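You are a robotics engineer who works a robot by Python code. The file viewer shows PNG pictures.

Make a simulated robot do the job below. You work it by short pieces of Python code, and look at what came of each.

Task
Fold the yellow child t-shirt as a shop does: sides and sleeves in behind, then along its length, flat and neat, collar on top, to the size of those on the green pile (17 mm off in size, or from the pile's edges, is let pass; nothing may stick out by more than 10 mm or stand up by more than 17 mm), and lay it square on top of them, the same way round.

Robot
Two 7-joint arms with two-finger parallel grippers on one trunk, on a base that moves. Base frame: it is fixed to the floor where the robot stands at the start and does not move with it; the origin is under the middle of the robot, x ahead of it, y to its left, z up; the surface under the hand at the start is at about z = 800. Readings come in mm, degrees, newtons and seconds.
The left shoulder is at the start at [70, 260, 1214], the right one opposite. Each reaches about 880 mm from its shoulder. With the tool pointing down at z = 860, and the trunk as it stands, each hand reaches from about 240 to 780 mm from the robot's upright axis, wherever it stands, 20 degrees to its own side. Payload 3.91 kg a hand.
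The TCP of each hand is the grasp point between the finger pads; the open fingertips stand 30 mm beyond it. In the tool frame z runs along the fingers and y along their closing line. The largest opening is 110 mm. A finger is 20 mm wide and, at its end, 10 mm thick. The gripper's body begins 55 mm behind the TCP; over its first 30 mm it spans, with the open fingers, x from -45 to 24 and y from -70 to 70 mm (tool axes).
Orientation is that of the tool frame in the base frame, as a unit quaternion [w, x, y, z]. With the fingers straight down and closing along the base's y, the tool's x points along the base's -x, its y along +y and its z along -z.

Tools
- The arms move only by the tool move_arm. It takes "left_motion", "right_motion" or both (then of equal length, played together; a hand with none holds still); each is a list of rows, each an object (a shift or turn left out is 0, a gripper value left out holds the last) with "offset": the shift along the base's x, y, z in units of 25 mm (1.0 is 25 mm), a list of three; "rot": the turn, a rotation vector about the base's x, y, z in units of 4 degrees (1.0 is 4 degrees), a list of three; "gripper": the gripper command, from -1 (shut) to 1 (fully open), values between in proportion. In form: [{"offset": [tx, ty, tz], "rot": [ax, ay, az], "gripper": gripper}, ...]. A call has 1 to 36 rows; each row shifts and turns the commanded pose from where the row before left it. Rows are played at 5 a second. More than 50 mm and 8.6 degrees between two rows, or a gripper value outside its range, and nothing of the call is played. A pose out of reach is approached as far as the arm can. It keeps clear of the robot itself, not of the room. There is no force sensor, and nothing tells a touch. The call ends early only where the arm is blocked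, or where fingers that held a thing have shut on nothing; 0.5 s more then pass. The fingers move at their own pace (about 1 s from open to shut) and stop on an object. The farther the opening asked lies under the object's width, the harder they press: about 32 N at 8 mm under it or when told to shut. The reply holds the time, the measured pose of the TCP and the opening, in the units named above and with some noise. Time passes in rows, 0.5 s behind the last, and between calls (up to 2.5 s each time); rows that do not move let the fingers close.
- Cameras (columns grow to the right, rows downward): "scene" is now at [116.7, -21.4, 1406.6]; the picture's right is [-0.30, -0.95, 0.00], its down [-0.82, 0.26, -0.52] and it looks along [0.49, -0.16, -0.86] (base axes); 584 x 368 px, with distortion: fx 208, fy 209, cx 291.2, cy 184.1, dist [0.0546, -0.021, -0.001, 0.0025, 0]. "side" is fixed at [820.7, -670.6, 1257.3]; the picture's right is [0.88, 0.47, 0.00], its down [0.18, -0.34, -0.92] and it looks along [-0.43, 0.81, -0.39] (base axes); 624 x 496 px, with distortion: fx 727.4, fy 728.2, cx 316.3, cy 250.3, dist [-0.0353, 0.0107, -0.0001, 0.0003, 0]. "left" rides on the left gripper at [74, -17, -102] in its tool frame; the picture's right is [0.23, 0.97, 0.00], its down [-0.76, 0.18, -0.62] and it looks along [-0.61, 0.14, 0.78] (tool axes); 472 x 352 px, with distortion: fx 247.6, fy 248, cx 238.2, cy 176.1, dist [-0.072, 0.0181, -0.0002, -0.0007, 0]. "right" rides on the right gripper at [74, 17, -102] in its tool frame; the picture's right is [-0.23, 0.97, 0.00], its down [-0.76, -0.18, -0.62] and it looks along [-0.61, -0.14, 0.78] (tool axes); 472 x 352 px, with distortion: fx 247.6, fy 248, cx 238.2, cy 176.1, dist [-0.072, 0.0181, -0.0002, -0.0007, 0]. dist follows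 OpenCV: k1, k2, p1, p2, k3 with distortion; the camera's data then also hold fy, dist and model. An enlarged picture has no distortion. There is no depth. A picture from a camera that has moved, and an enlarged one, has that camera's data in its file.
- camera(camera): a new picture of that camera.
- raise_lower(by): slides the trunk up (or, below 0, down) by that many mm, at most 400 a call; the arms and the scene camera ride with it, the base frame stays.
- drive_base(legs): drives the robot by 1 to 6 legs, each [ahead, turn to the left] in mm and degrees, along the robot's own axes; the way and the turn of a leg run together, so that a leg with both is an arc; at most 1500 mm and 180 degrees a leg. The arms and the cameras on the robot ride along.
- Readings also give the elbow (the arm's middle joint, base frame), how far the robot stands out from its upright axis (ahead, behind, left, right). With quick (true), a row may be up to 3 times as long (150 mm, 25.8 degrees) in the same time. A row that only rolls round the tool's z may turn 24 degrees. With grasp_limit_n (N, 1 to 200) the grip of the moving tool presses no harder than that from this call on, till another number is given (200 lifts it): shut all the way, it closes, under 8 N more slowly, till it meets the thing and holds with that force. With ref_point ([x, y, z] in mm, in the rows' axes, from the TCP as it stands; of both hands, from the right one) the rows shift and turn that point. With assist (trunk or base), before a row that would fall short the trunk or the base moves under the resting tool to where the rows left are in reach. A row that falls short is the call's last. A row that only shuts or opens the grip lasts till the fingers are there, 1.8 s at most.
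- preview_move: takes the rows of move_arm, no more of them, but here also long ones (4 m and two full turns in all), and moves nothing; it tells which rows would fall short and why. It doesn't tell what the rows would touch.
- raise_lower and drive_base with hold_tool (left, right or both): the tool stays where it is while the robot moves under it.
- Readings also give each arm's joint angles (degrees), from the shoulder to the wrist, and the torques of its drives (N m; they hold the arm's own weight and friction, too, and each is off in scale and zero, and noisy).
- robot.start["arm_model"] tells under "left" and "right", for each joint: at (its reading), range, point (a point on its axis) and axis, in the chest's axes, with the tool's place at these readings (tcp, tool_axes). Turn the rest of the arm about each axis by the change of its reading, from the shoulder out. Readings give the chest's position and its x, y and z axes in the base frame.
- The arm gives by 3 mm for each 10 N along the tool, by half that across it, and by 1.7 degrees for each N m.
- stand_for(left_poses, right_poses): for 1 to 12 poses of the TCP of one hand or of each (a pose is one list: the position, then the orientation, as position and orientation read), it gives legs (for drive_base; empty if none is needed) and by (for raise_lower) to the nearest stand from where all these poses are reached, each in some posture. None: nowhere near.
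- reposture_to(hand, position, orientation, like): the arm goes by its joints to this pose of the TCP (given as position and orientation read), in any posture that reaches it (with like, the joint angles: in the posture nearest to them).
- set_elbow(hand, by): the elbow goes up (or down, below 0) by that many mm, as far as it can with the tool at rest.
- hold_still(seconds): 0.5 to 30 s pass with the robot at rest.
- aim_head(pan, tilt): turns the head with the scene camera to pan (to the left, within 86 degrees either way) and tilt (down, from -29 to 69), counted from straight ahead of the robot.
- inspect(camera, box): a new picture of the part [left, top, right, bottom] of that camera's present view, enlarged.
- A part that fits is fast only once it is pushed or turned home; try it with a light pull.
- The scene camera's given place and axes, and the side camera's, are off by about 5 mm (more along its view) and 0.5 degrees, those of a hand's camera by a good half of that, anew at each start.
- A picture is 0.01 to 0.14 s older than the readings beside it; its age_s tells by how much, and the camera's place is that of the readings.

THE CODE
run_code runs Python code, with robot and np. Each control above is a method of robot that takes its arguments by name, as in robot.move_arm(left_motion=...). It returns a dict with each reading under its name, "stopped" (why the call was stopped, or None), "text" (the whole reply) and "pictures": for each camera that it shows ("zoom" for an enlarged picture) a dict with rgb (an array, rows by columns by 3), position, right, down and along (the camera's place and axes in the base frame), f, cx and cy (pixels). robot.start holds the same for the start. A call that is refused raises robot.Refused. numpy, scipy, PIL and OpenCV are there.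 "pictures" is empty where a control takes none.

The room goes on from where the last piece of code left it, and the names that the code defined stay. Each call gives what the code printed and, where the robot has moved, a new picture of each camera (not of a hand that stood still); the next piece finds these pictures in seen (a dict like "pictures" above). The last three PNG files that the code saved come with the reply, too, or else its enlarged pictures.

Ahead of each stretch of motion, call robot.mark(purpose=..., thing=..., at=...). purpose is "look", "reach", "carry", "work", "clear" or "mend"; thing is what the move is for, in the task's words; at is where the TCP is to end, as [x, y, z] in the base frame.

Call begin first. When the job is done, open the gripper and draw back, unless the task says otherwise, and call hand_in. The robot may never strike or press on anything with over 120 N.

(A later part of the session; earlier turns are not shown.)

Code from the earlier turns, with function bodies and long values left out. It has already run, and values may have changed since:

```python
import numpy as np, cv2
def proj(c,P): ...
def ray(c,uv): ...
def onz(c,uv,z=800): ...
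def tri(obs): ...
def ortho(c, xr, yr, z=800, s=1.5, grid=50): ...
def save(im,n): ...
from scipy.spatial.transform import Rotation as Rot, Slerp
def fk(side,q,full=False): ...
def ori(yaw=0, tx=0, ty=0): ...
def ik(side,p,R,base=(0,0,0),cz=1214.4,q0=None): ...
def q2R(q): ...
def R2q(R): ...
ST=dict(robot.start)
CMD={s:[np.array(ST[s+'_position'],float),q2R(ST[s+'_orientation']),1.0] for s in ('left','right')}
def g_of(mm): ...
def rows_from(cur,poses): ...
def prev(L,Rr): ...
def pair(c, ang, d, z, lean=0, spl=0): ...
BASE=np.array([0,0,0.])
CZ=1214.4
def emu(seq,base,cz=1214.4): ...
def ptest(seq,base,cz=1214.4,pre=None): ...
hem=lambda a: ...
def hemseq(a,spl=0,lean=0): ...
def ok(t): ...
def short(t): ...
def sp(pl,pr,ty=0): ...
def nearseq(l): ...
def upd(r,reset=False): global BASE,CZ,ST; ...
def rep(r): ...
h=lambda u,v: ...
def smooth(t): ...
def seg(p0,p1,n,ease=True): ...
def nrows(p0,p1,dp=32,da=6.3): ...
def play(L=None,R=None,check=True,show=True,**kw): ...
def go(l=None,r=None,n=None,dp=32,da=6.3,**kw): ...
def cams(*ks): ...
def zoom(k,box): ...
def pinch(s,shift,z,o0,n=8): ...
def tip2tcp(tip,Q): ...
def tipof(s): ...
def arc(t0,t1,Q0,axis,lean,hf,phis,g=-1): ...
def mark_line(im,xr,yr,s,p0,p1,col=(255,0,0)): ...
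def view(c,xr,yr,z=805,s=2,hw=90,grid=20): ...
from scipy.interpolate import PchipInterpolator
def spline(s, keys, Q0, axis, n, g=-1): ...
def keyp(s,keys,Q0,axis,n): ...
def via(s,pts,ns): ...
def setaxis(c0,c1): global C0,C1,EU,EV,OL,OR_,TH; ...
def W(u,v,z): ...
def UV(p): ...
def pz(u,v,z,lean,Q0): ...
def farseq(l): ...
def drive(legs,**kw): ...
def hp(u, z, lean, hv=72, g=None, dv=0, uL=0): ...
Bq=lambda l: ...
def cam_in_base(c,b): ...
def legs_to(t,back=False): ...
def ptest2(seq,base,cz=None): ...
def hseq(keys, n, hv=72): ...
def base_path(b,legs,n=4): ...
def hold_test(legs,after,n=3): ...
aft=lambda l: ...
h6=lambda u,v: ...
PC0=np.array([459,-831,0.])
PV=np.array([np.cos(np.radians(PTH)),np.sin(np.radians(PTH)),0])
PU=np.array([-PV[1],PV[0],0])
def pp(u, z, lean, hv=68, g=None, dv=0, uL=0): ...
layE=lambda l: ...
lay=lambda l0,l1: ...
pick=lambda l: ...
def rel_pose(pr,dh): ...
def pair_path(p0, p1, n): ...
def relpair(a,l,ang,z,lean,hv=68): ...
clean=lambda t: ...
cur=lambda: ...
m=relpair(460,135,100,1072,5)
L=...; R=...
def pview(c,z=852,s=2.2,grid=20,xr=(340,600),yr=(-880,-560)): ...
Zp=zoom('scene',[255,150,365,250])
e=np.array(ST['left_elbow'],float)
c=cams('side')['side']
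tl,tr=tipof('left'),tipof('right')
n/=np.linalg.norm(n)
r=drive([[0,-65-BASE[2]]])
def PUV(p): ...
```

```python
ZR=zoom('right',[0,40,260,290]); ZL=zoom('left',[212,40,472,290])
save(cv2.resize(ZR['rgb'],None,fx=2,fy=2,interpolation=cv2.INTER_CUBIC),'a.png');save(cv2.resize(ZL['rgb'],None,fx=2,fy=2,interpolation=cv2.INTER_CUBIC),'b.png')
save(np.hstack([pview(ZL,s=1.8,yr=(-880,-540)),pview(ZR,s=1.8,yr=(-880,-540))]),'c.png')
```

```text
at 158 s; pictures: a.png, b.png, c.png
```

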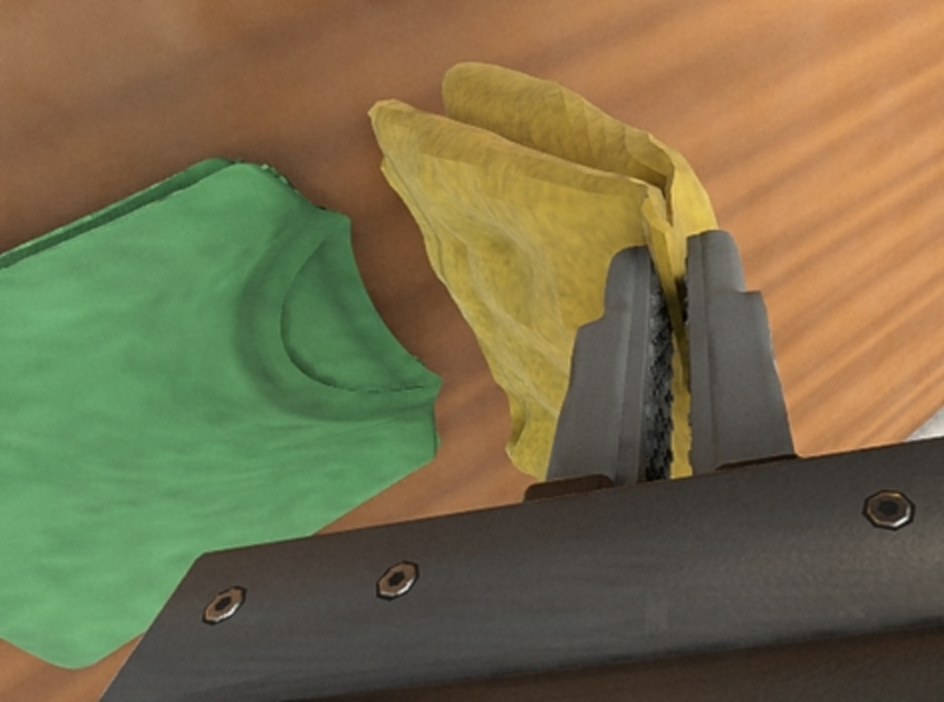

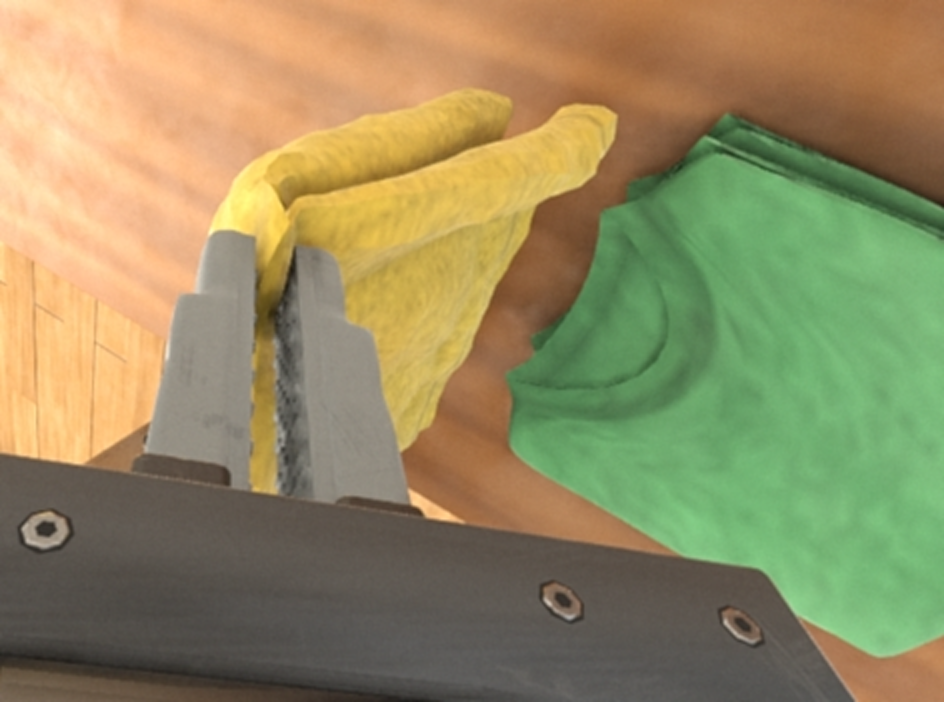

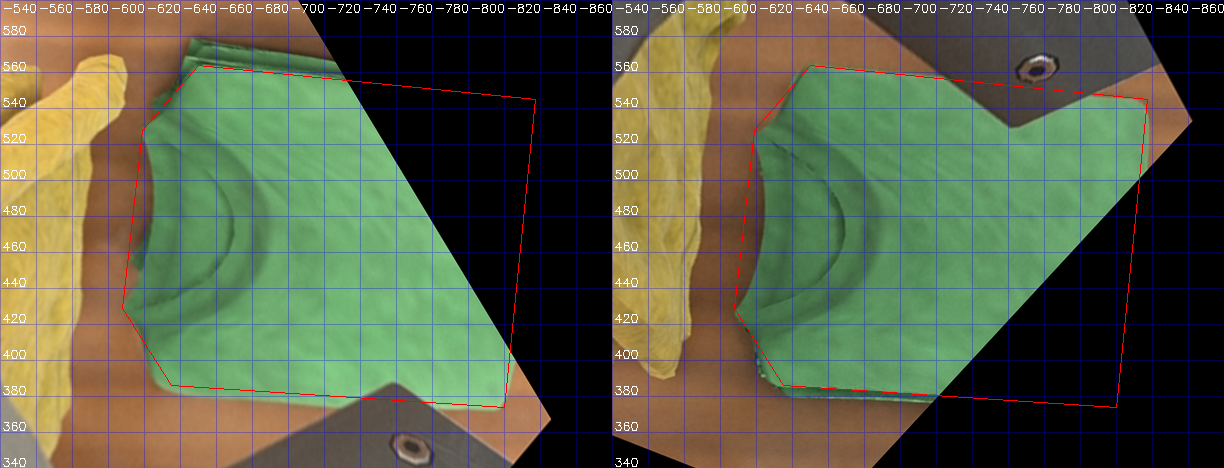

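```python
def pseq(keys,n):
    # keys: (u,z,lean,opening,hv,dv,uL)
    K=np.array([list(k)+[68,-1,0][len(k)-4:] for k in keys],float); f=PchipInterpolator(np.linspace(0,1,len(K)),K,axis=0)
    S=[pp(k[0],k[1],k[2],k[4],g_of(k[3]),k[5],k[6]) for k in (f(i/n) for i in range(1,n+1))]
    return [s[0] for s in S],[s[1] for s in S]
LL,LR=pseq([(258.5,1072,36,0,68,-2,-0.8),(247,1042,36,0),(203,1024,35,0),(148,986,34,0),(92,935,33,0),(48,896,33,0),(24,878,33,0)],24)
print(clean(prev(LL,LR)))
r=play(LL[:13],LR[:13])
if r:
    ZR=zoom('right',[100,20,400,240]); ZL=zoom('left',[72,20,372,240]); save(np.hstack([ZL['rgb'],ZR['rgb']]),'a.png')
```

```text
every row is in reach
stopped None base [135.4, -487.0, -65.4] cz 1215.1
left [535.8, -720.7, 999.2] dev [-0.2 -0.5  0.3] rotdev [ 0.4 -0.2  0.1] open 7.3 q [118.2, 19.9, -132.5, 117.1, -70.7, 39.1, 52.9]
right [399.9, -709.1, 998.9] dev [-0.6 -0.8 -0. ] rotdev [ 0.1  0.1 -0.2] open 6.3 q [93.7, -9.1, -92.2, 96.5, -60.8, 26.1, 142.0]
at 161 s; pictures: scene, right, left, side, a.png
```

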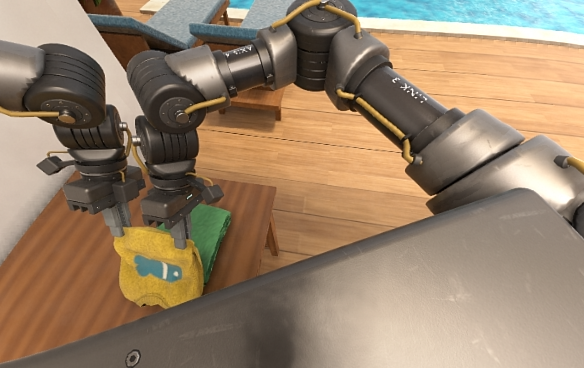

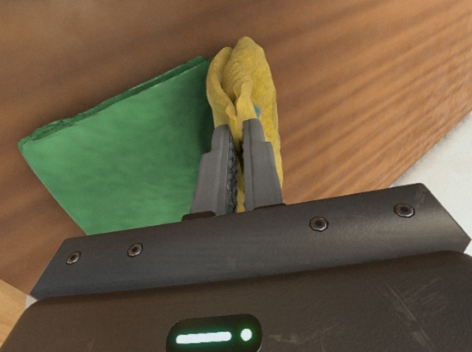

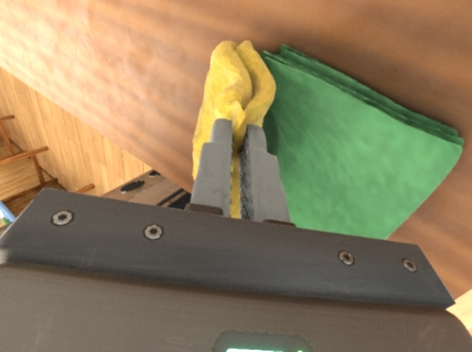

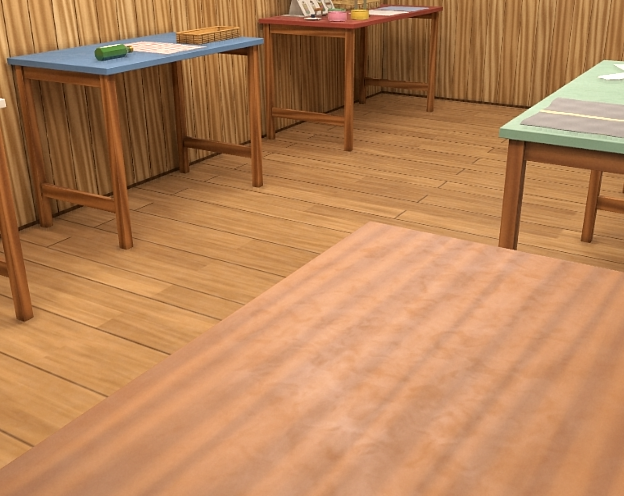

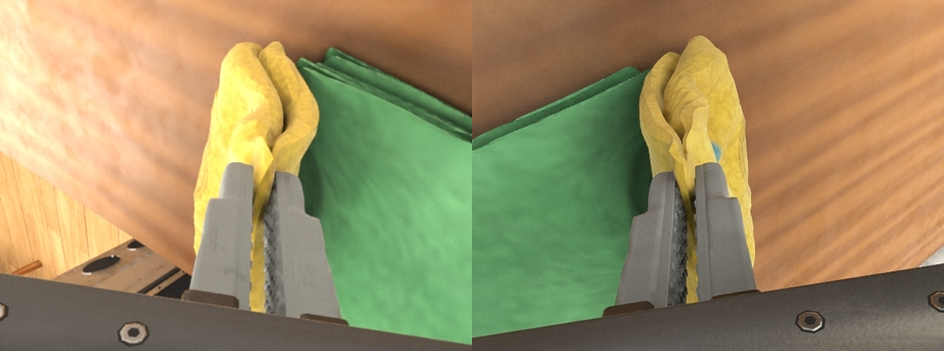

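```python
r=play(LL[13:],LR[13:])
if r:
    Z=zoom('scene',[110,170,270,315]); P=cams('left','right')
    save(Z['rgb'],'a.png'); save(np.hstack([pview(Z,z=868,s=1.6,yr=(-870,-560)),pview(P['left'],z=865,s=1.6,yr=(-870,-560)),pview(P['right'],z=865,s=1.6,yr=(-870,-560))]),'c.png')
    ZR=zoom('right',[130,10,400,210]); ZL=zoom('left',[72,10,342,210]); save(np.hstack([ZL['rgb'],ZR['rgb']]),'b.png')
```

```text
stopped None base [135.4, -487.0, -65.4] cz 1214.3
left [525.7, -829.2, 903.5] dev [-0.7  0.   0.3] rotdev [0.  0.1 0.2] open 7.3 q [104.0, 4.6, -139.4, 85.3, -68.6, 41.8, 39.5]
right [390.6, -818.0, 903.4] dev [-0.3 -0.6  0.2] rotdev [ 0.  -0.2  0. ] open 6.3 q [89.1, -4.8, -106.0, 81.2, -58.0, 30.8, 120.3]
at 167 s; pictures: scene, right, left, side, a.png, c.png, b.png
```

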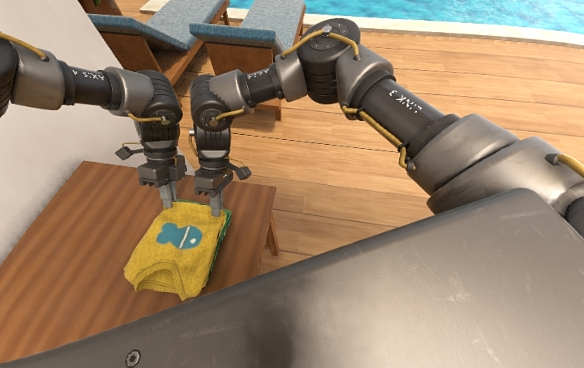

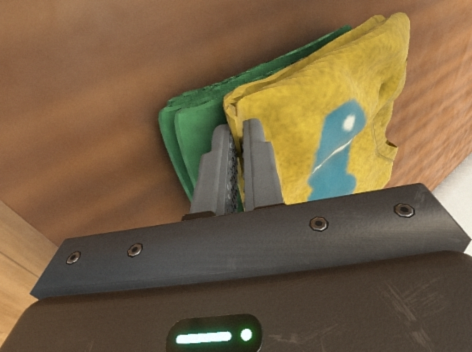

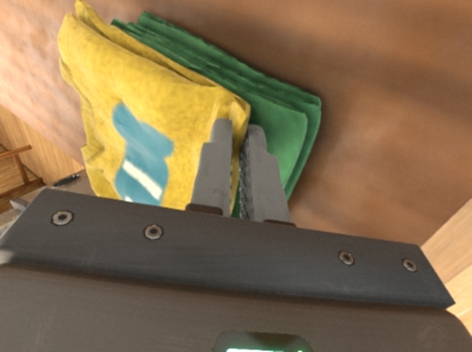

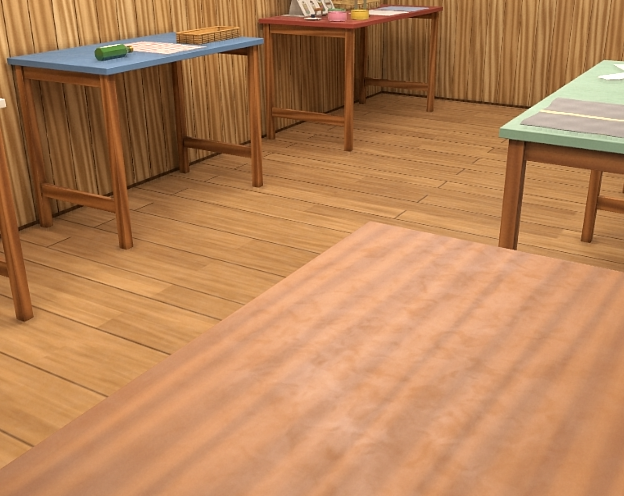

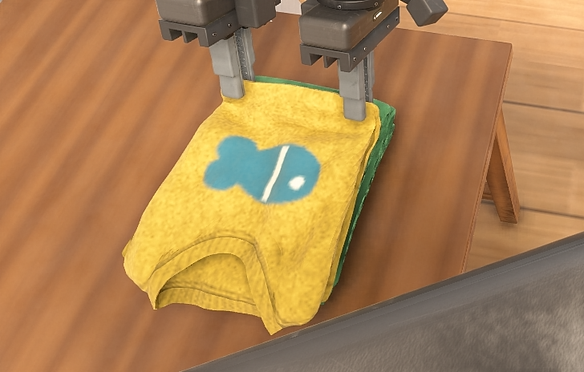

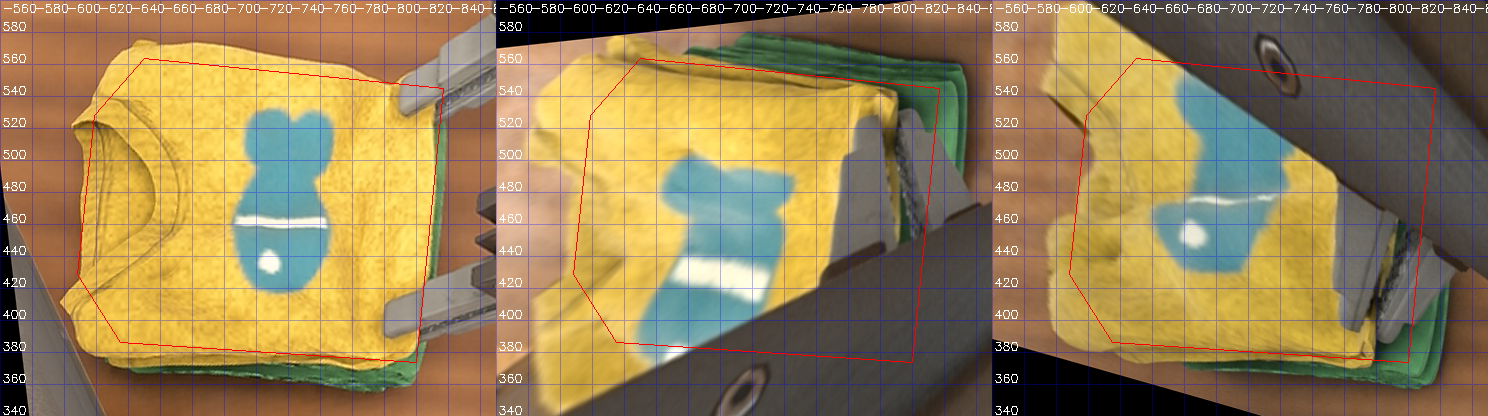

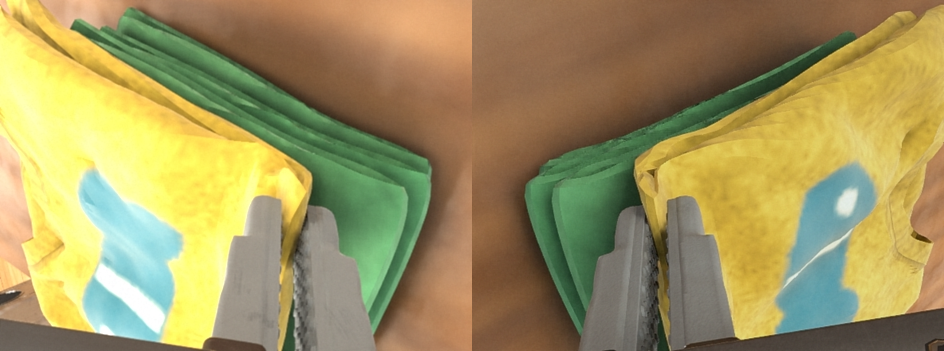

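```python
L,R=pseq([(24,878,33,0),(7,873,33,0)],5)
r=play(L,R)
def look3(box=[110,170,270,315]):
    global Z,P,ZL,ZR
    Z=zoom('scene',box); P=cams('left','right')
    save(Z['rgb'],'a.png'); save(np.hstack([pview(Z,z=868,s=1.6,yr=(-870,-560)),pview(P['left'],z=865,s=1.6,yr=(-870,-560)),pview(P['right'],z=865,s=1.6,yr=(-870,-560))]),'c.png')
    ZR=zoom('right',[150,10,440,225]); ZL=zoom('left',[32,0,322,215]); save(cv2.resize(np.hstack([ZL['rgb'],ZR['rgb']]),None,fx=1.5,fy=1.5),'b.png')
if r: look3()
```

```text
stopped None base [135.4, -487.0, -65.4] cz 1214.3
left [524.3, -846.2, 898.2] dev [-0.6 -0.1  0. ] rotdev [0.  0.1 0.2] open 7.3 q [102.7, 1.8, -141.1, 79.7, -69.0, 44.2, 36.7]
right [389.1, -834.3, 898.6] dev [-0.3 -0.   0.4] rotdev [ 0.1 -0.2  0. ] open 6.3 q [89.2, -4.5, -107.3, 78.5, -58.2, 32.6, 117.5]
at 168 s; pictures: scene, right, left, side, a.png, c.png, b.png
```

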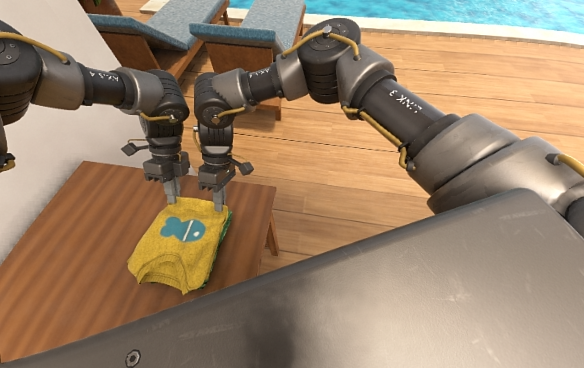

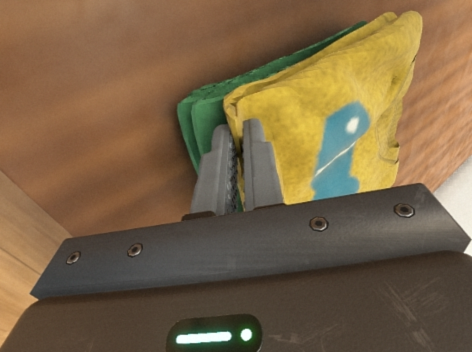

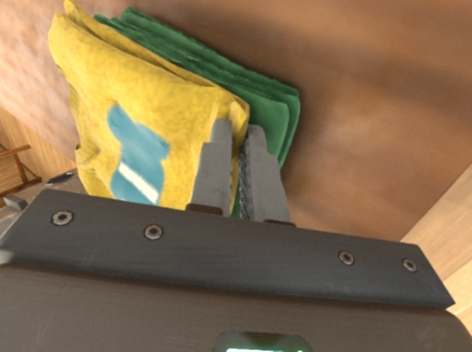

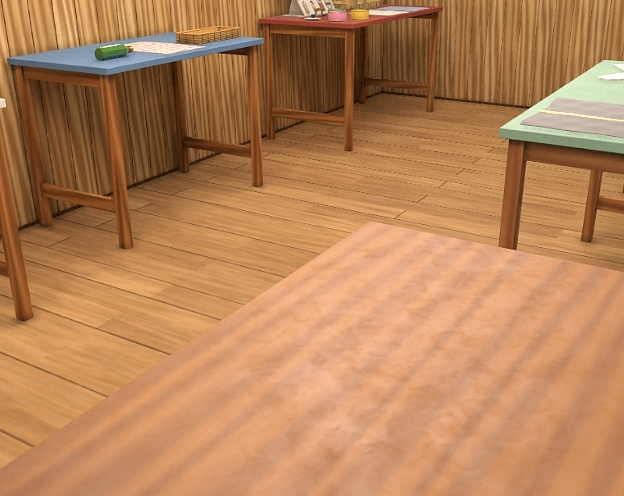

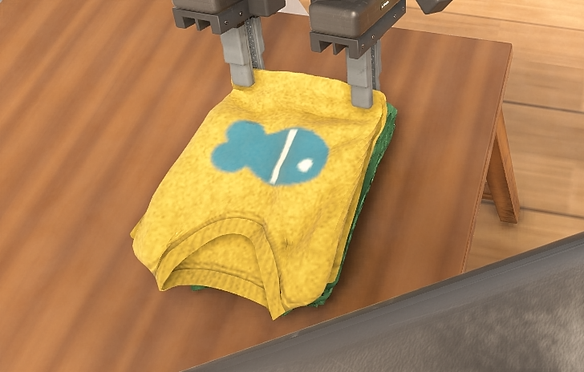

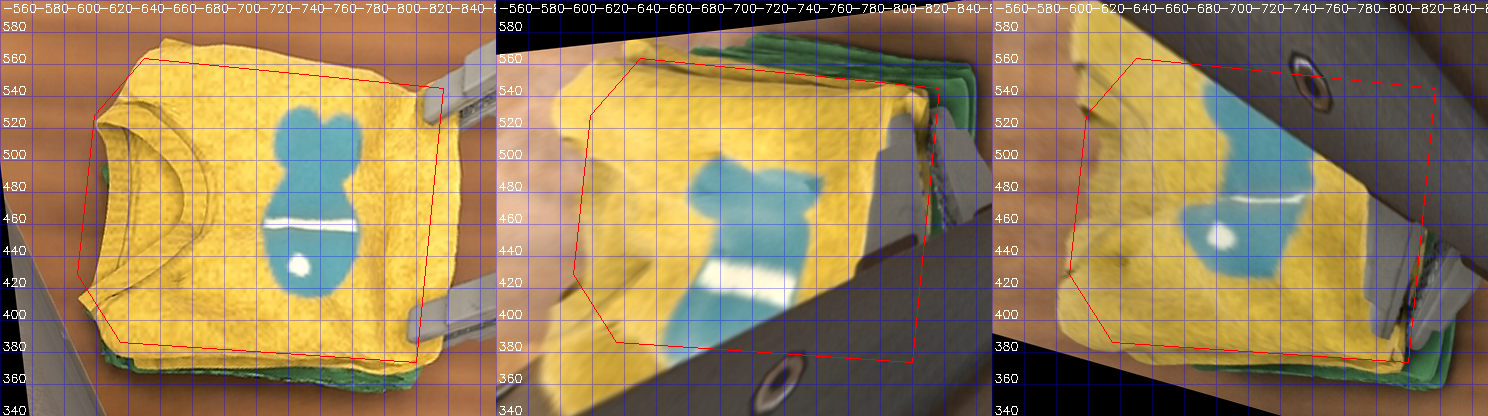

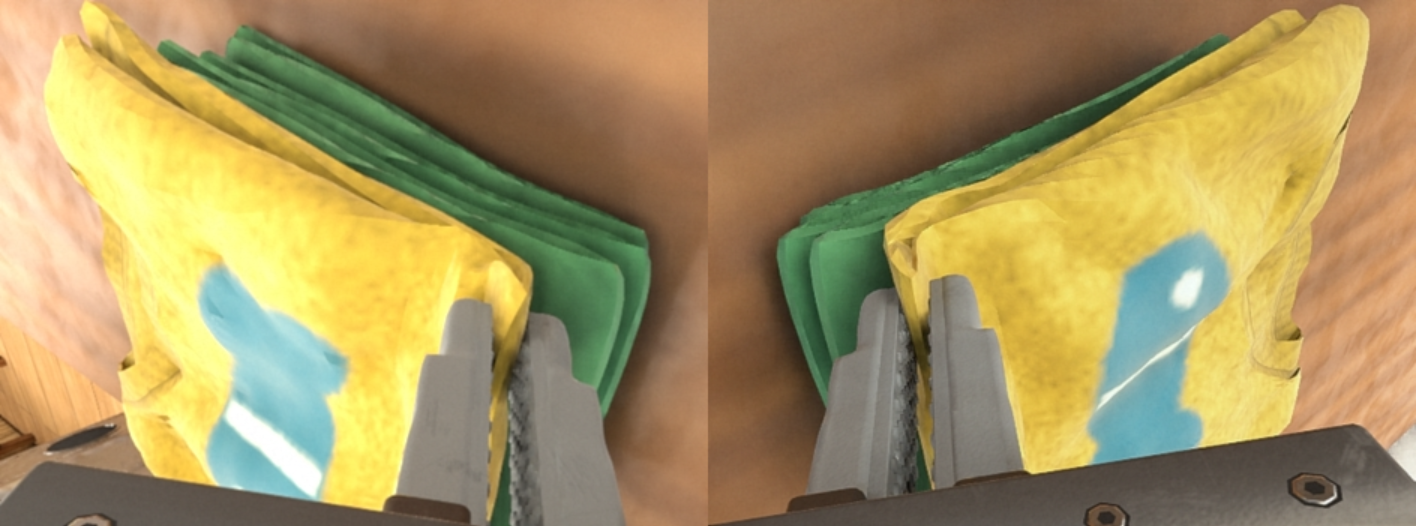

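```python
robot.mark(purpose='clear',thing='yellow t-shirt on the green pile: let go',at=[522,-862,925])
L,R=pseq([(7,873,33,6),(5,873,33,20),(0,876,32,36),(-8,892,29,38),(-8,915,24,38)],10)
print(clean(prev(L,R)))
r=play(L,R)
if r: look3()
```

```text
every row is in reach
stopped None base [135.4, -487.0, -65.4] cz 1213.4
left [524.4, -857.1, 942.8] dev [ 0.4 -0.1  0.4] rotdev [-0.1 -0.1 -0.1] open 36.0 q [109.6, 8.2, -134.5, 89.2, -67.3, 37.3, 42.2]
right [387.9, -845.4, 942.7] dev [-0.6 -0.3  0.3] rotdev [-0.2 -0.2  0. ] open 38.5 q [97.0, -4.9, -106.2, 84.7, -60.7, 28.8, 123.4]
at 177 s; pictures: scene, right, left, side, a.png, c.png, b.png
```

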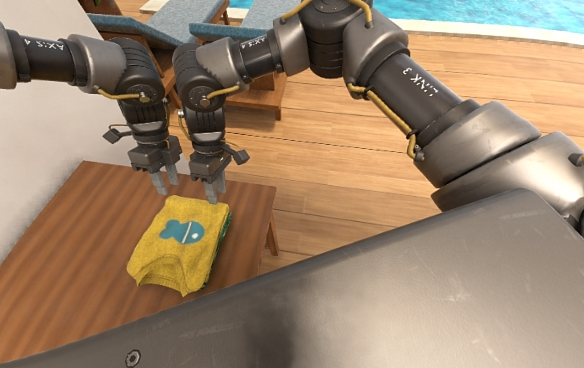

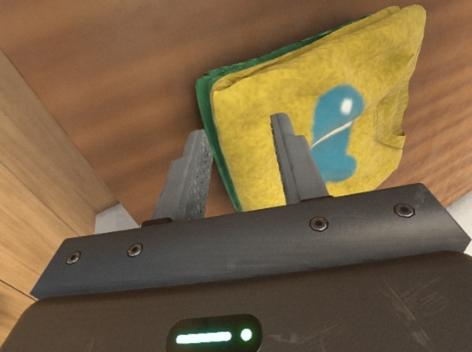

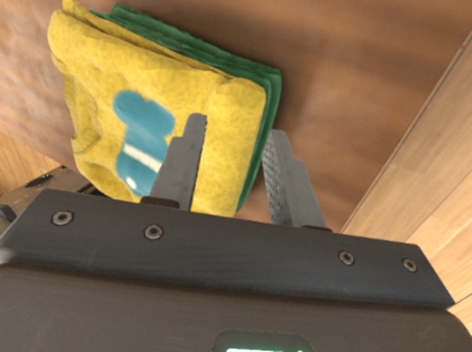

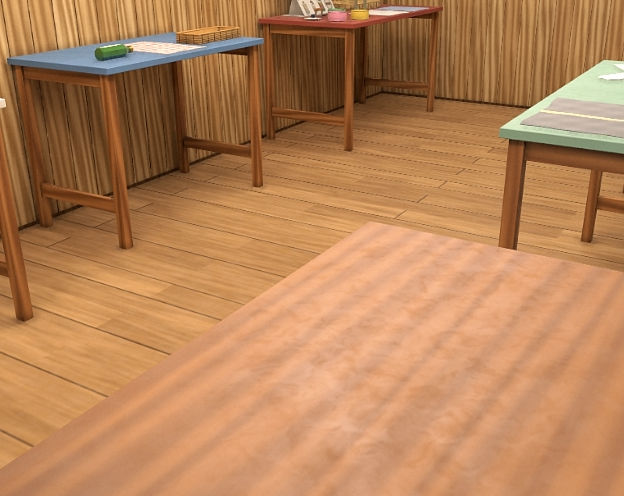

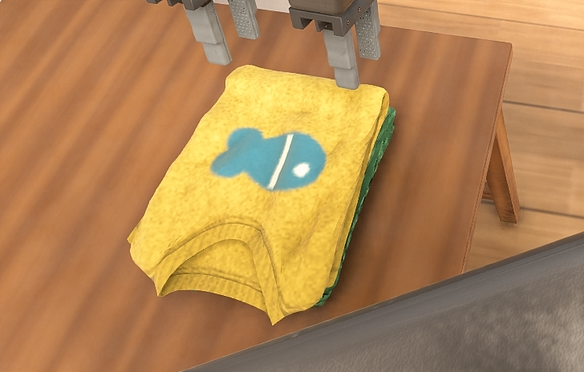

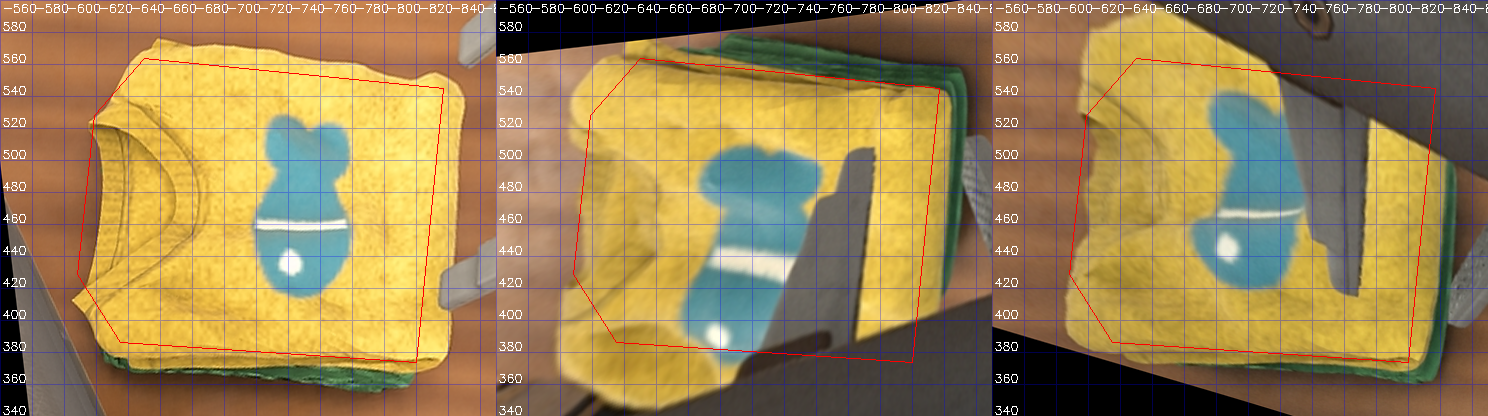

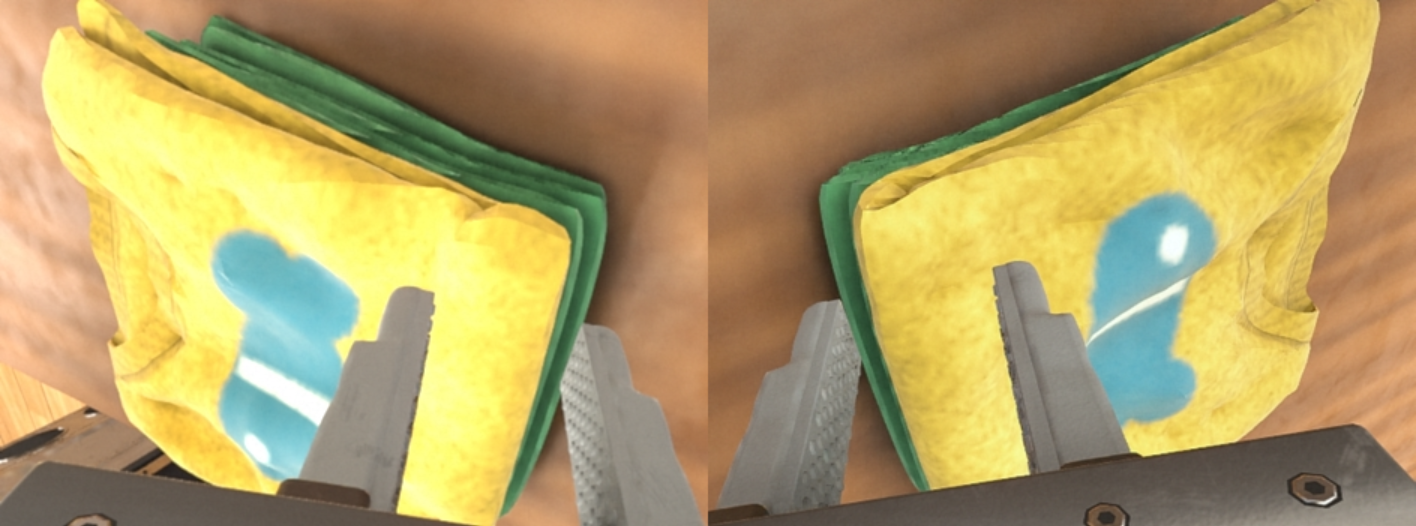

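```python
ZL=zoom('left',[40,0,300,215]); ZR=zoom('right',[185,0,440,215]); Z=zoom('scene',[120,185,240,305])
save(cv2.resize(ZL['rgb'],None,fx=2,fy=2,interpolation=cv2.INTER_CUBIC),'a.png');save(cv2.resize(ZR['rgb'],None,fx=2,fy=2,interpolation=cv2.INTER_CUBIC),'b.png');save(cv2.resize(Z['rgb'],None,fx=2,fy=2,interpolation=cv2.INTER_CUBIC),'c.png')
print(ZL['position'],ZR['position'],Z['position'])
```

```text
[ 594.5 -889.6 1043.5] [ 313.  -864.5 1042.4] [ 166.8 -603.2 1405.7]
at 177 s; pictures: a.png, b.png, c.png
```

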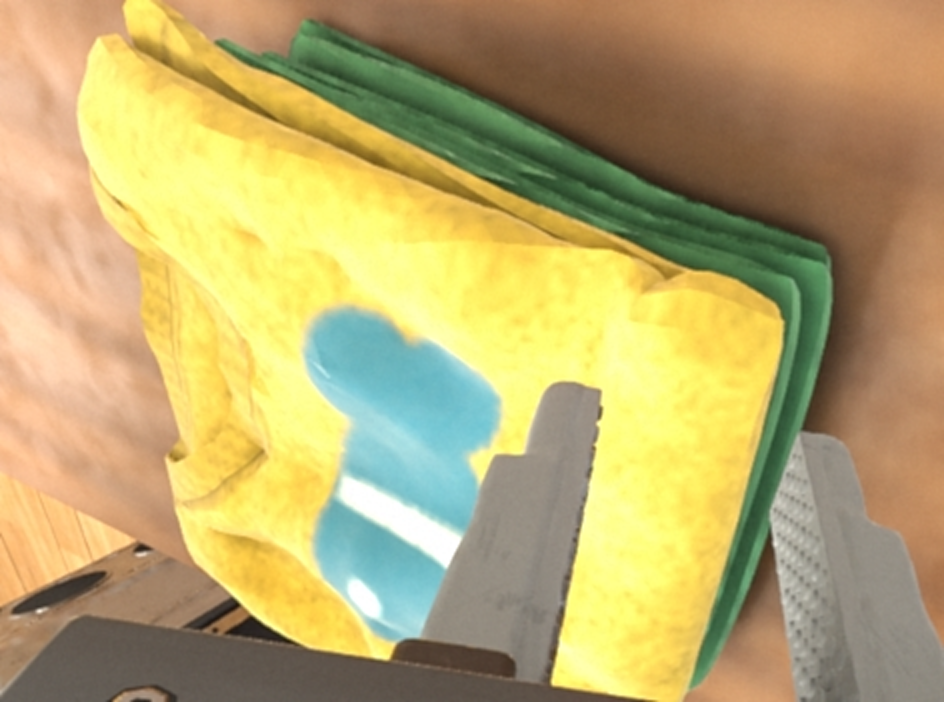

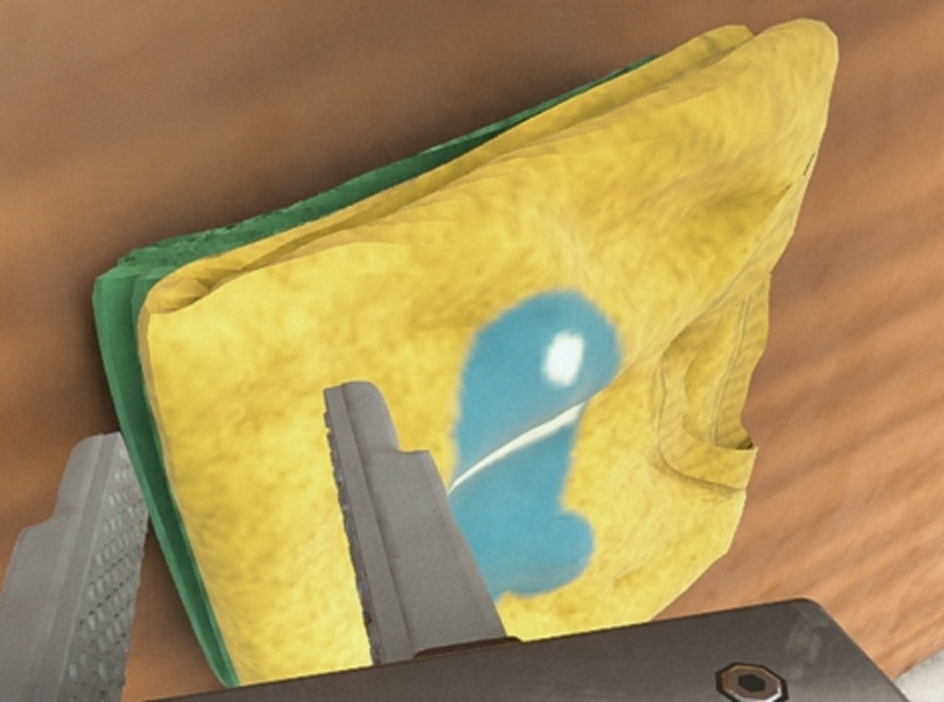

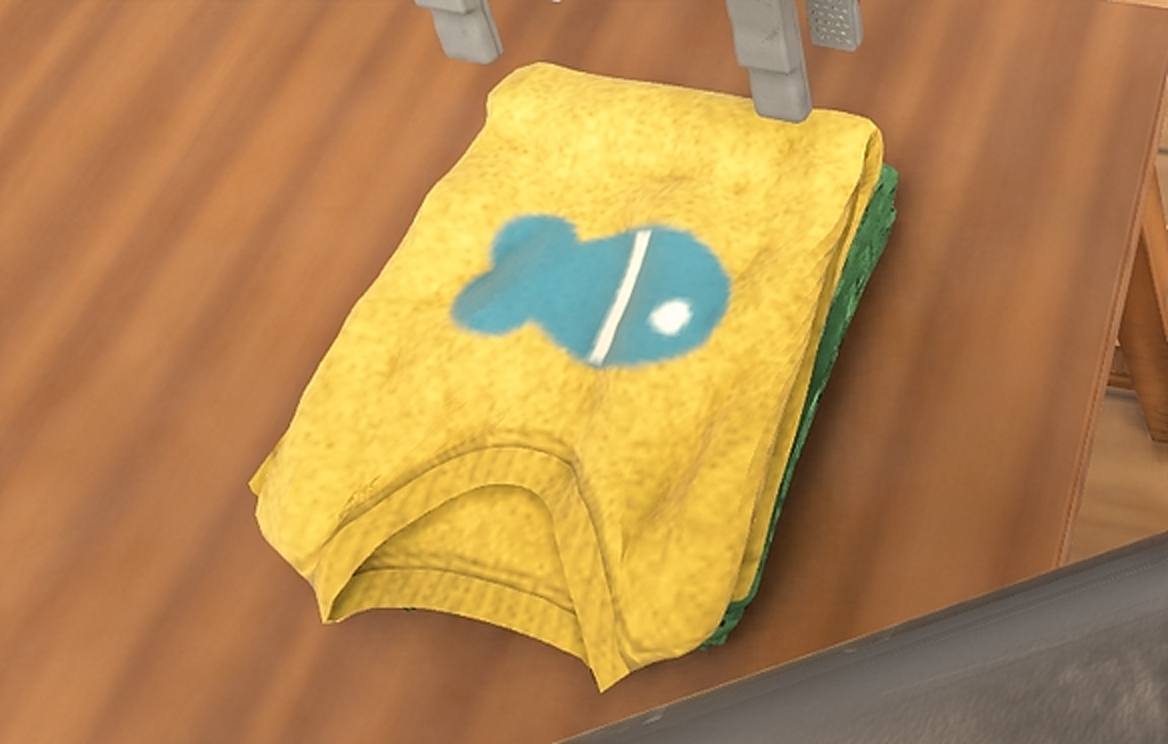

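```python
from scipy.ndimage import gaussian_filter, uniform_filter, median_filter
h2=lambda u,v:((u-0.5)/2,(v-0.5)/2)
cs={'eye':((365,597),(565,357),(671,317)),'stripe':((340,487),(580,411),(596,361))}
offs=np.zeros((3,2))
for k,(a_,b_,c_) in cs.items():
    p,res=tri([(ZL,h2(*a_)),(ZR,h2(*b_)),(Z,h2(*c_))]); print(k,PUV(p),res,'LR',PUV(tri([(ZL,h2(*a_)),(ZR,h2(*b_))])[0])); 
    p2=tri([(ZL,h2(*a_)),(ZR,h2(*b_))])[0]
    offs+=np.array([np.array(h2(*q))-proj(c,p2) for c,q in ((ZL,a_),(ZR,b_),(Z,c_))])/2
print(offs)
def shifted(c,o): d=dict(c); d['cx']=c['cx']+o[0]; d['cy']=c['cy']+o[1]; return d
def sweep(cl,pairs,zs=np.arange(845,905,1.0),win=15):
    us=np.arange(240,-25,-1.0); vs=np.arange(105,-105,-1.0); V,U=np.meshgrid(vs,us,indexing='ij')
    XY=PC0+U[...,None]*PU+V[...,None]*PV; sc=[]
    G=[c['rgb'].astype(np.float32)@np.array([0.2,0.4,0.4],np.float32) for c in cl]
    for z in zs:
        Pz=XY+[0,0,z]; I=[]
        for c,g in zip(cl,G):
            uv=proj(c,Pz).astype(np.float32); im=cv2.remap(g,uv[...,0],uv[...,1],cv2.INTER_LINEAR)
            im=gaussian_filter(im,0.8)-gaussian_filter(im,3.5); im=im/np.sqrt(gaussian_filter(im*im,4)+1.0); I.append(im)
        sc.append(sum(gaussian_filter(I[a]*I[b],win/2.5) for a,b in pairs)/len(pairs))
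    sc=np.array(sc); return us,vs,zs[sc.argmax(0)],sc.max(0)
CL=[shifted(c,o) for c,o in zip((ZL,ZR,Z),offs)]
def showh(us,vs,H,S,thr=0.2):
    im=cv2.applyColorMap(np.clip((H-855)/40*255,0,255).astype(np.uint8),cv2.COLORMAP_JET)[...,::-1].copy(); im[S<thr]//=4
    return cv2.resize(im,None,fx=2,fy=2,interpolation=cv2.INTER_NEAREST)
res=[sweep(CL,p) for p in ([(0,1),(0,2),(1,2)],[(1,2)],[(0,2)])]
save(np.hstack([showh(*x) for x in res]),'a.png')
us,vs,H,S=res[0]
print('u   ',list(range(210,0,-20)))
for v in range(80,-90,-20): print(v,[ (int(H[list(vs).index(v),list(us).index(u)]) if S[list(vs).index(v),list(us).index(u)]>0.15 else 0) for u in range(210,0,-20)])
```

```text
eye [ 95.  -44.  894.6] [array([2.2, 2.1]), array([0. , 0.6]), array([-2. ,  1.8])] LR [ 96.6 -43.5 893.8]
stripe [114.6 -15.4 881.9] [array([3.1, 2. ]), array([ 0.9, -0. ]), array([-2.4,  1.3])] LR [115.9 -14.7 881.4]
[[-1.47954808  0.03566986]
 [-1.70262316  0.05848498]
 [ 3.42077625 -3.46456628]]
u    [210, 190, 170, 150, 130, 110, 90, 70, 50, 30, 10]
80 [0, 882, 887, 890, 857, 0, 0, 892, 0, 0, 847]
60 [893, 882, 887, 888, 888, 887, 887, 0, 852, 0, 0]
40 [870, 882, 873, 887, 890, 888, 881, 904, 0, 0, 0]
20 [856, 870, 872, 881, 887, 886, 0, 903, 0, 0, 883]
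0 [859, 871, 877, 880, 880, 880, 880, 0, 0, 876, 882]
-20 [867, 879, 880, 879, 880, 884, 885, 0, 868, 888, 883]
-40 [864, 856, 875, 887, 887, 893, 895, 891, 0, 878, 881]
-60 [869, 879, 887, 880, 881, 883, 886, 884, 882, 881, 880]
-80 [873, 884, 0, 890, 860, 884, 861, 857, 885, 884, 852]
at 177 s; pictures: a.png
```

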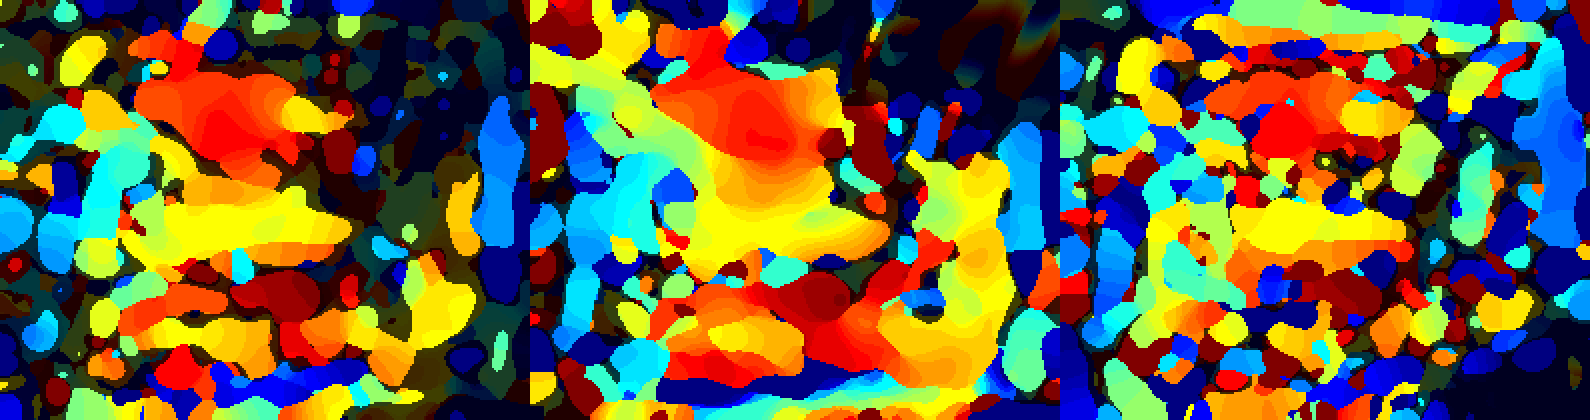

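```python
cL,cR,cS=CL
def T(*obs):
    p,res=tri([(c,h2(*uv)) for c,uv in obs]); return PUV(p),[float(np.round(np.linalg.norm(x),1)) for x in res]
print('far hem corner',T((cL,(127,8)),(cS,(250,484))))
print('far shoulder',T((cL,(100,38)),(cS,(258,520))))
print('far collar pt',T((cR,(757,447)),(cS,(327,622))))
print('near collar pt',T((cL,(166,457)),(cS,(603,692))))
print('near hem corner',T((cR,(740,27)),(cS,(738,600))))
print('near shoulder',T((cR,(812,19)),(cS,(706,640))))
print('near fold corner',T((cR,(148,305)),(cS,(872,125))))
print('far fold corner',T((cL,(783,320)),(cS,(538,63))))
print('far fold crease',T((cL,(690,271)),(cS,(487,100))))
def uview(c,z,s=2.2):
    us=np.arange(250,-30,-1/s); vs=np.arange(115,-115,-1/s); V,U=np.meshgrid(vs,us,indexing='ij')
    uv=proj(c,PC0+U[...,None]*PU+V[...,None]*PV+[0,0,z]).astype(np.float32)
    im=cv2.remap(np.ascontiguousarray(c['rgb']),uv[...,0],uv[...,1],cv2.INTER_CUBIC); o=im.copy()
    for u in range(-20,250,20): cv2.line(o,(int((250-u)*s),0),(int((250-u)*s),im.shape[0]),(0,0,255),1)
    for v in range(-100,115,20): cv2.line(o,(0,int((115-v)*s)),(im.shape[1],int((115-v)*s)),(0,0,255),1)
    im=cv2.addWeighted(im,0.7,o,0.3,0)
    for u in range(-20,250,20): cv2.putText(im,str(u),(int((250-u)*s)+2,12),0,0.4,(255,255,255),1)
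    for v in range(-100,115,20): cv2.putText(im,str(v),(2,int((115-v)*s)-2),0,0.4,(255,255,255),1)
    return im
save(np.vstack([np.hstack([uview(cL,862),uview(cL,878)]),np.hstack([uview(cR,862),uview(cR,878)])]),'a.png')
save(np.hstack([uview(cS,862),uview(cS,878)]),'b.png')
```

```text
far hem corner (array([185.7,  98.8, 872.8]), [1.4, 0.9])
far shoulder (array([197.2,  88.8, 873. ]), [3.5, 2.4])
far collar pt (array([222.7,  49.2, 865.9]), [3.0, 3.4])
near collar pt (array([225. , -61.6, 862.1]), [2.0, 2.4])
near hem corner (array([185.3, -97.3, 859.7]), [0.1, 0.1])
near shoulder (array([200.5, -95.1, 869. ]), [0.1, 0.1])
near fold corner (array([ -4.3, -87.4, 879.1]), [6.8, 3.3])
far fold corner (array([ -6.9,  82.7, 868. ]), [0.9, 0.6])
far fold crease (array([ 16.7,  88.9, 876.1]), [2.8, 1.5])
at 177 s; pictures: a.png, b.png
```

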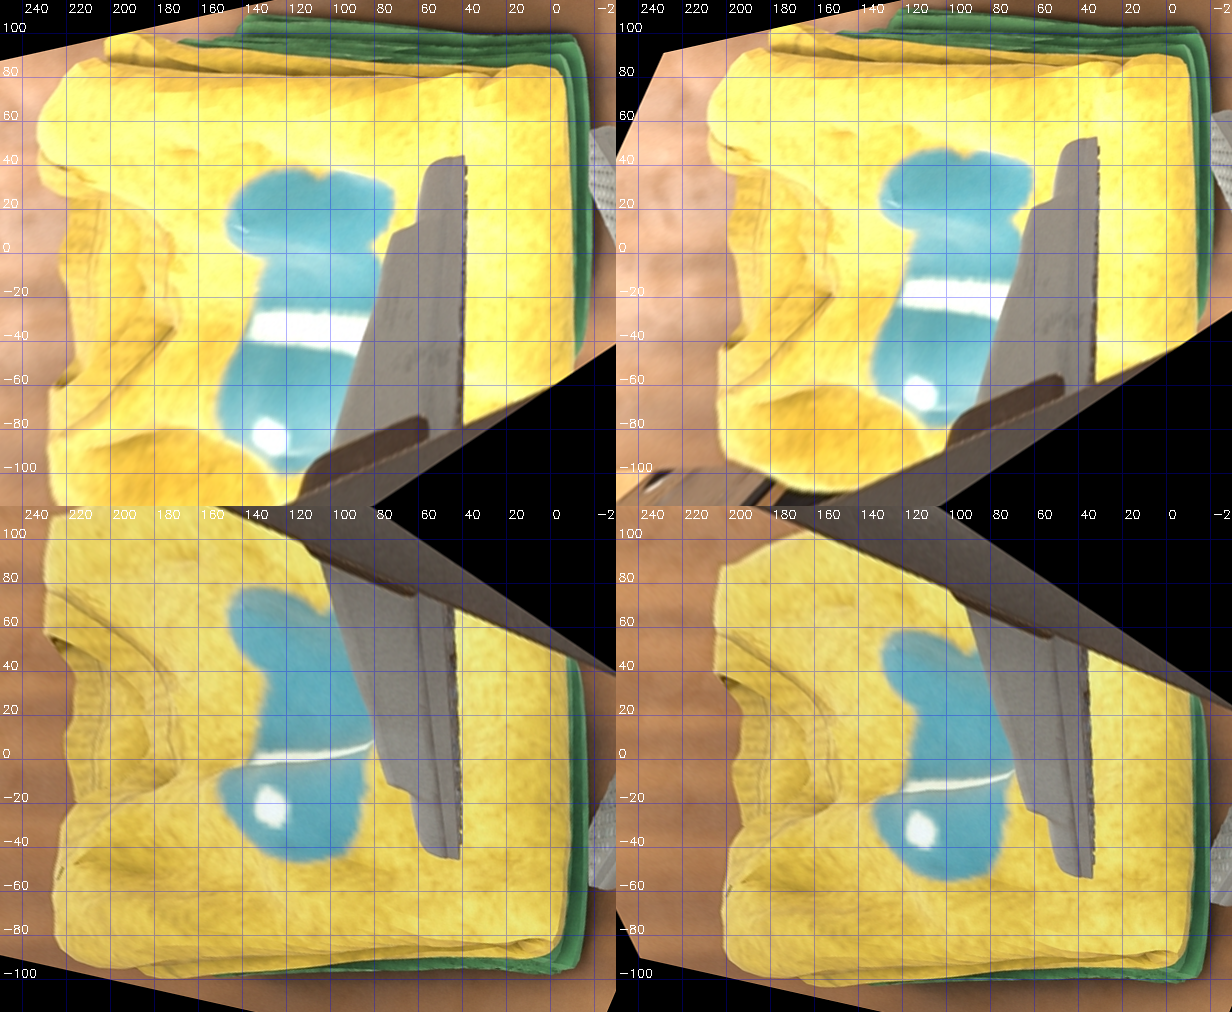

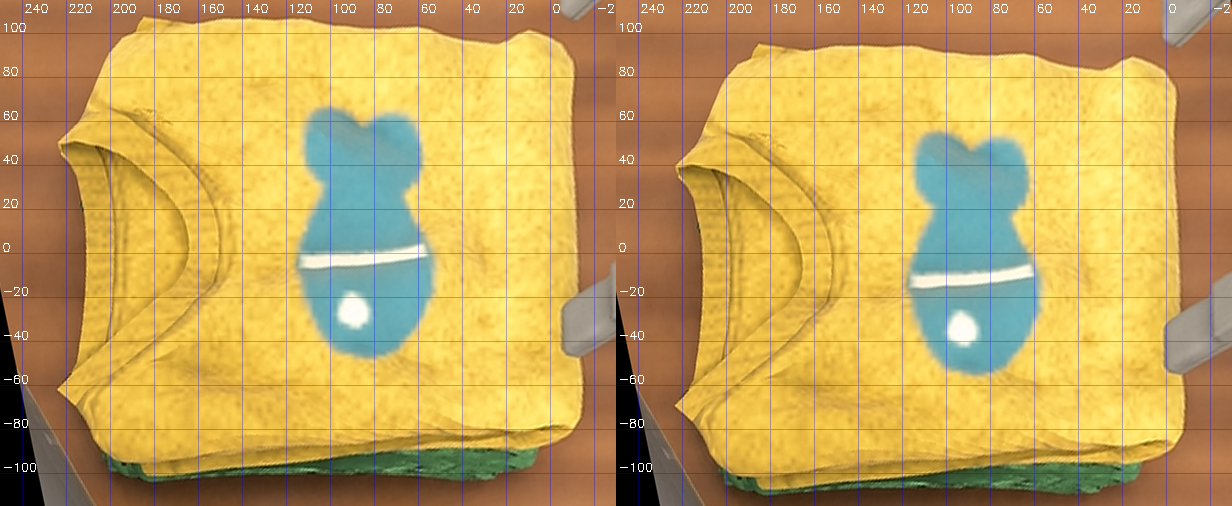

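```python
robot.mark(purpose='work',thing='square the sides of the yellow t-shirt on the pile',at=[585,-676,888])
for ln in (0,10,20):
    L,R=pseq([(-8,915,24,38,68,-1,0),(80,928,(24+ln)/2,34,92,0,0),(165,915,ln,30,114,0,0)],10)
    L2,R2_=pseq([(165,915,ln,30,114,0,0),(165,858,ln,30,114,0,0),(165,858,ln,30,98,0,0)],4)
    t=clean(prev(L+L2,R+R2_)); print(ln,t)
    if 'short' not in t: break
```

```text
0 right : row 9, 10, 14 (row 9: joint 2, 5 at its end; short by 5.0 mm and 1.0 degrees; the last pose is in reach with the trunk moved by -350.0 mm
10 every row is in reach
at 177 s; pictures: scene, side
```

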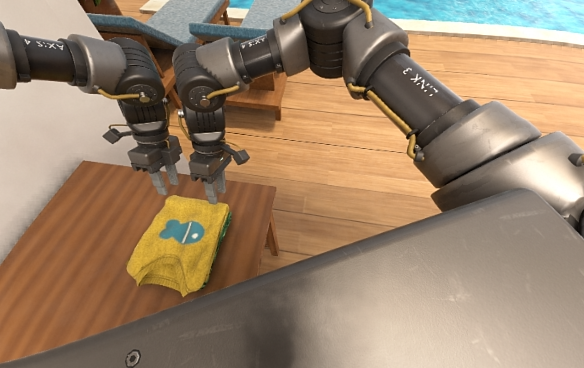

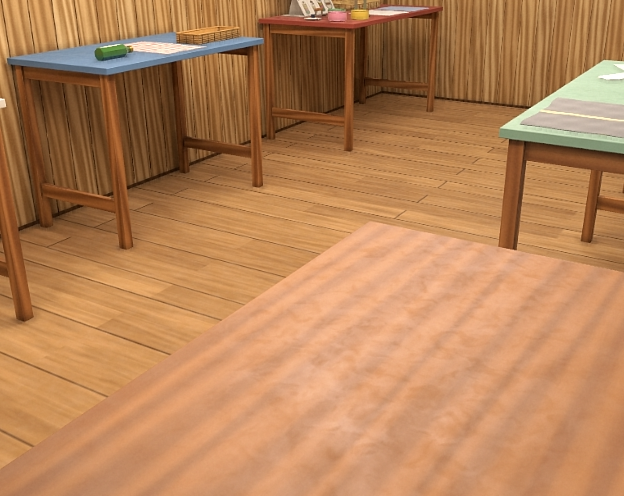

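```python
L,R=pseq([(-8,915,24,38,68,-1,0),(80,928,15,32,94,0,0),(162,905,7,26,118,0,0)],10)
r=play(L,R)
if r:
    ZL=zoom('left',[110,40,400,230]); ZR=zoom('right',[72,40,362,230])
    save(cv2.resize(ZL['rgb'],None,fx=2,fy=2,interpolation=cv2.INTER_CUBIC),'a.png');save(cv2.resize(ZR['rgb'],None,fx=2,fy=2,interpolation=cv2.INTER_CUBIC),'b.png')
    save(np.vstack([np.hstack([uview(ZL,862),uview(ZL,875)]),np.hstack([uview(ZR,862),uview(ZR,875)])]),'c.png')
    print(PUV(ZL['position']),PUV(ZR['position']))
```

```text
stopped None base [135.4, -487.0, -65.4] cz 1214.8
left [590.4, -683.6, 935.2] dev [ 0.  -0.1  0.4] rotdev [-0.  -0.1 -0.1] open 26.2 q [113.4, 45.9, -129.5, 134.1, -67.4, 2.2, 52.5]
right [355.0, -662.8, 935.4] dev [-0.2  0.2  0.6] rotdev [-0.1 -0.3  0.2] open 27.6 q [98.9, -23.5, -100.0, 110.6, -67.8, 4.6, 163.4]
[ 162.4  190.5 1039.2] [ 163.  -191.4 1038.1]
at 180 s; pictures: scene, right, left, side, a.png, b.png, c.png
```

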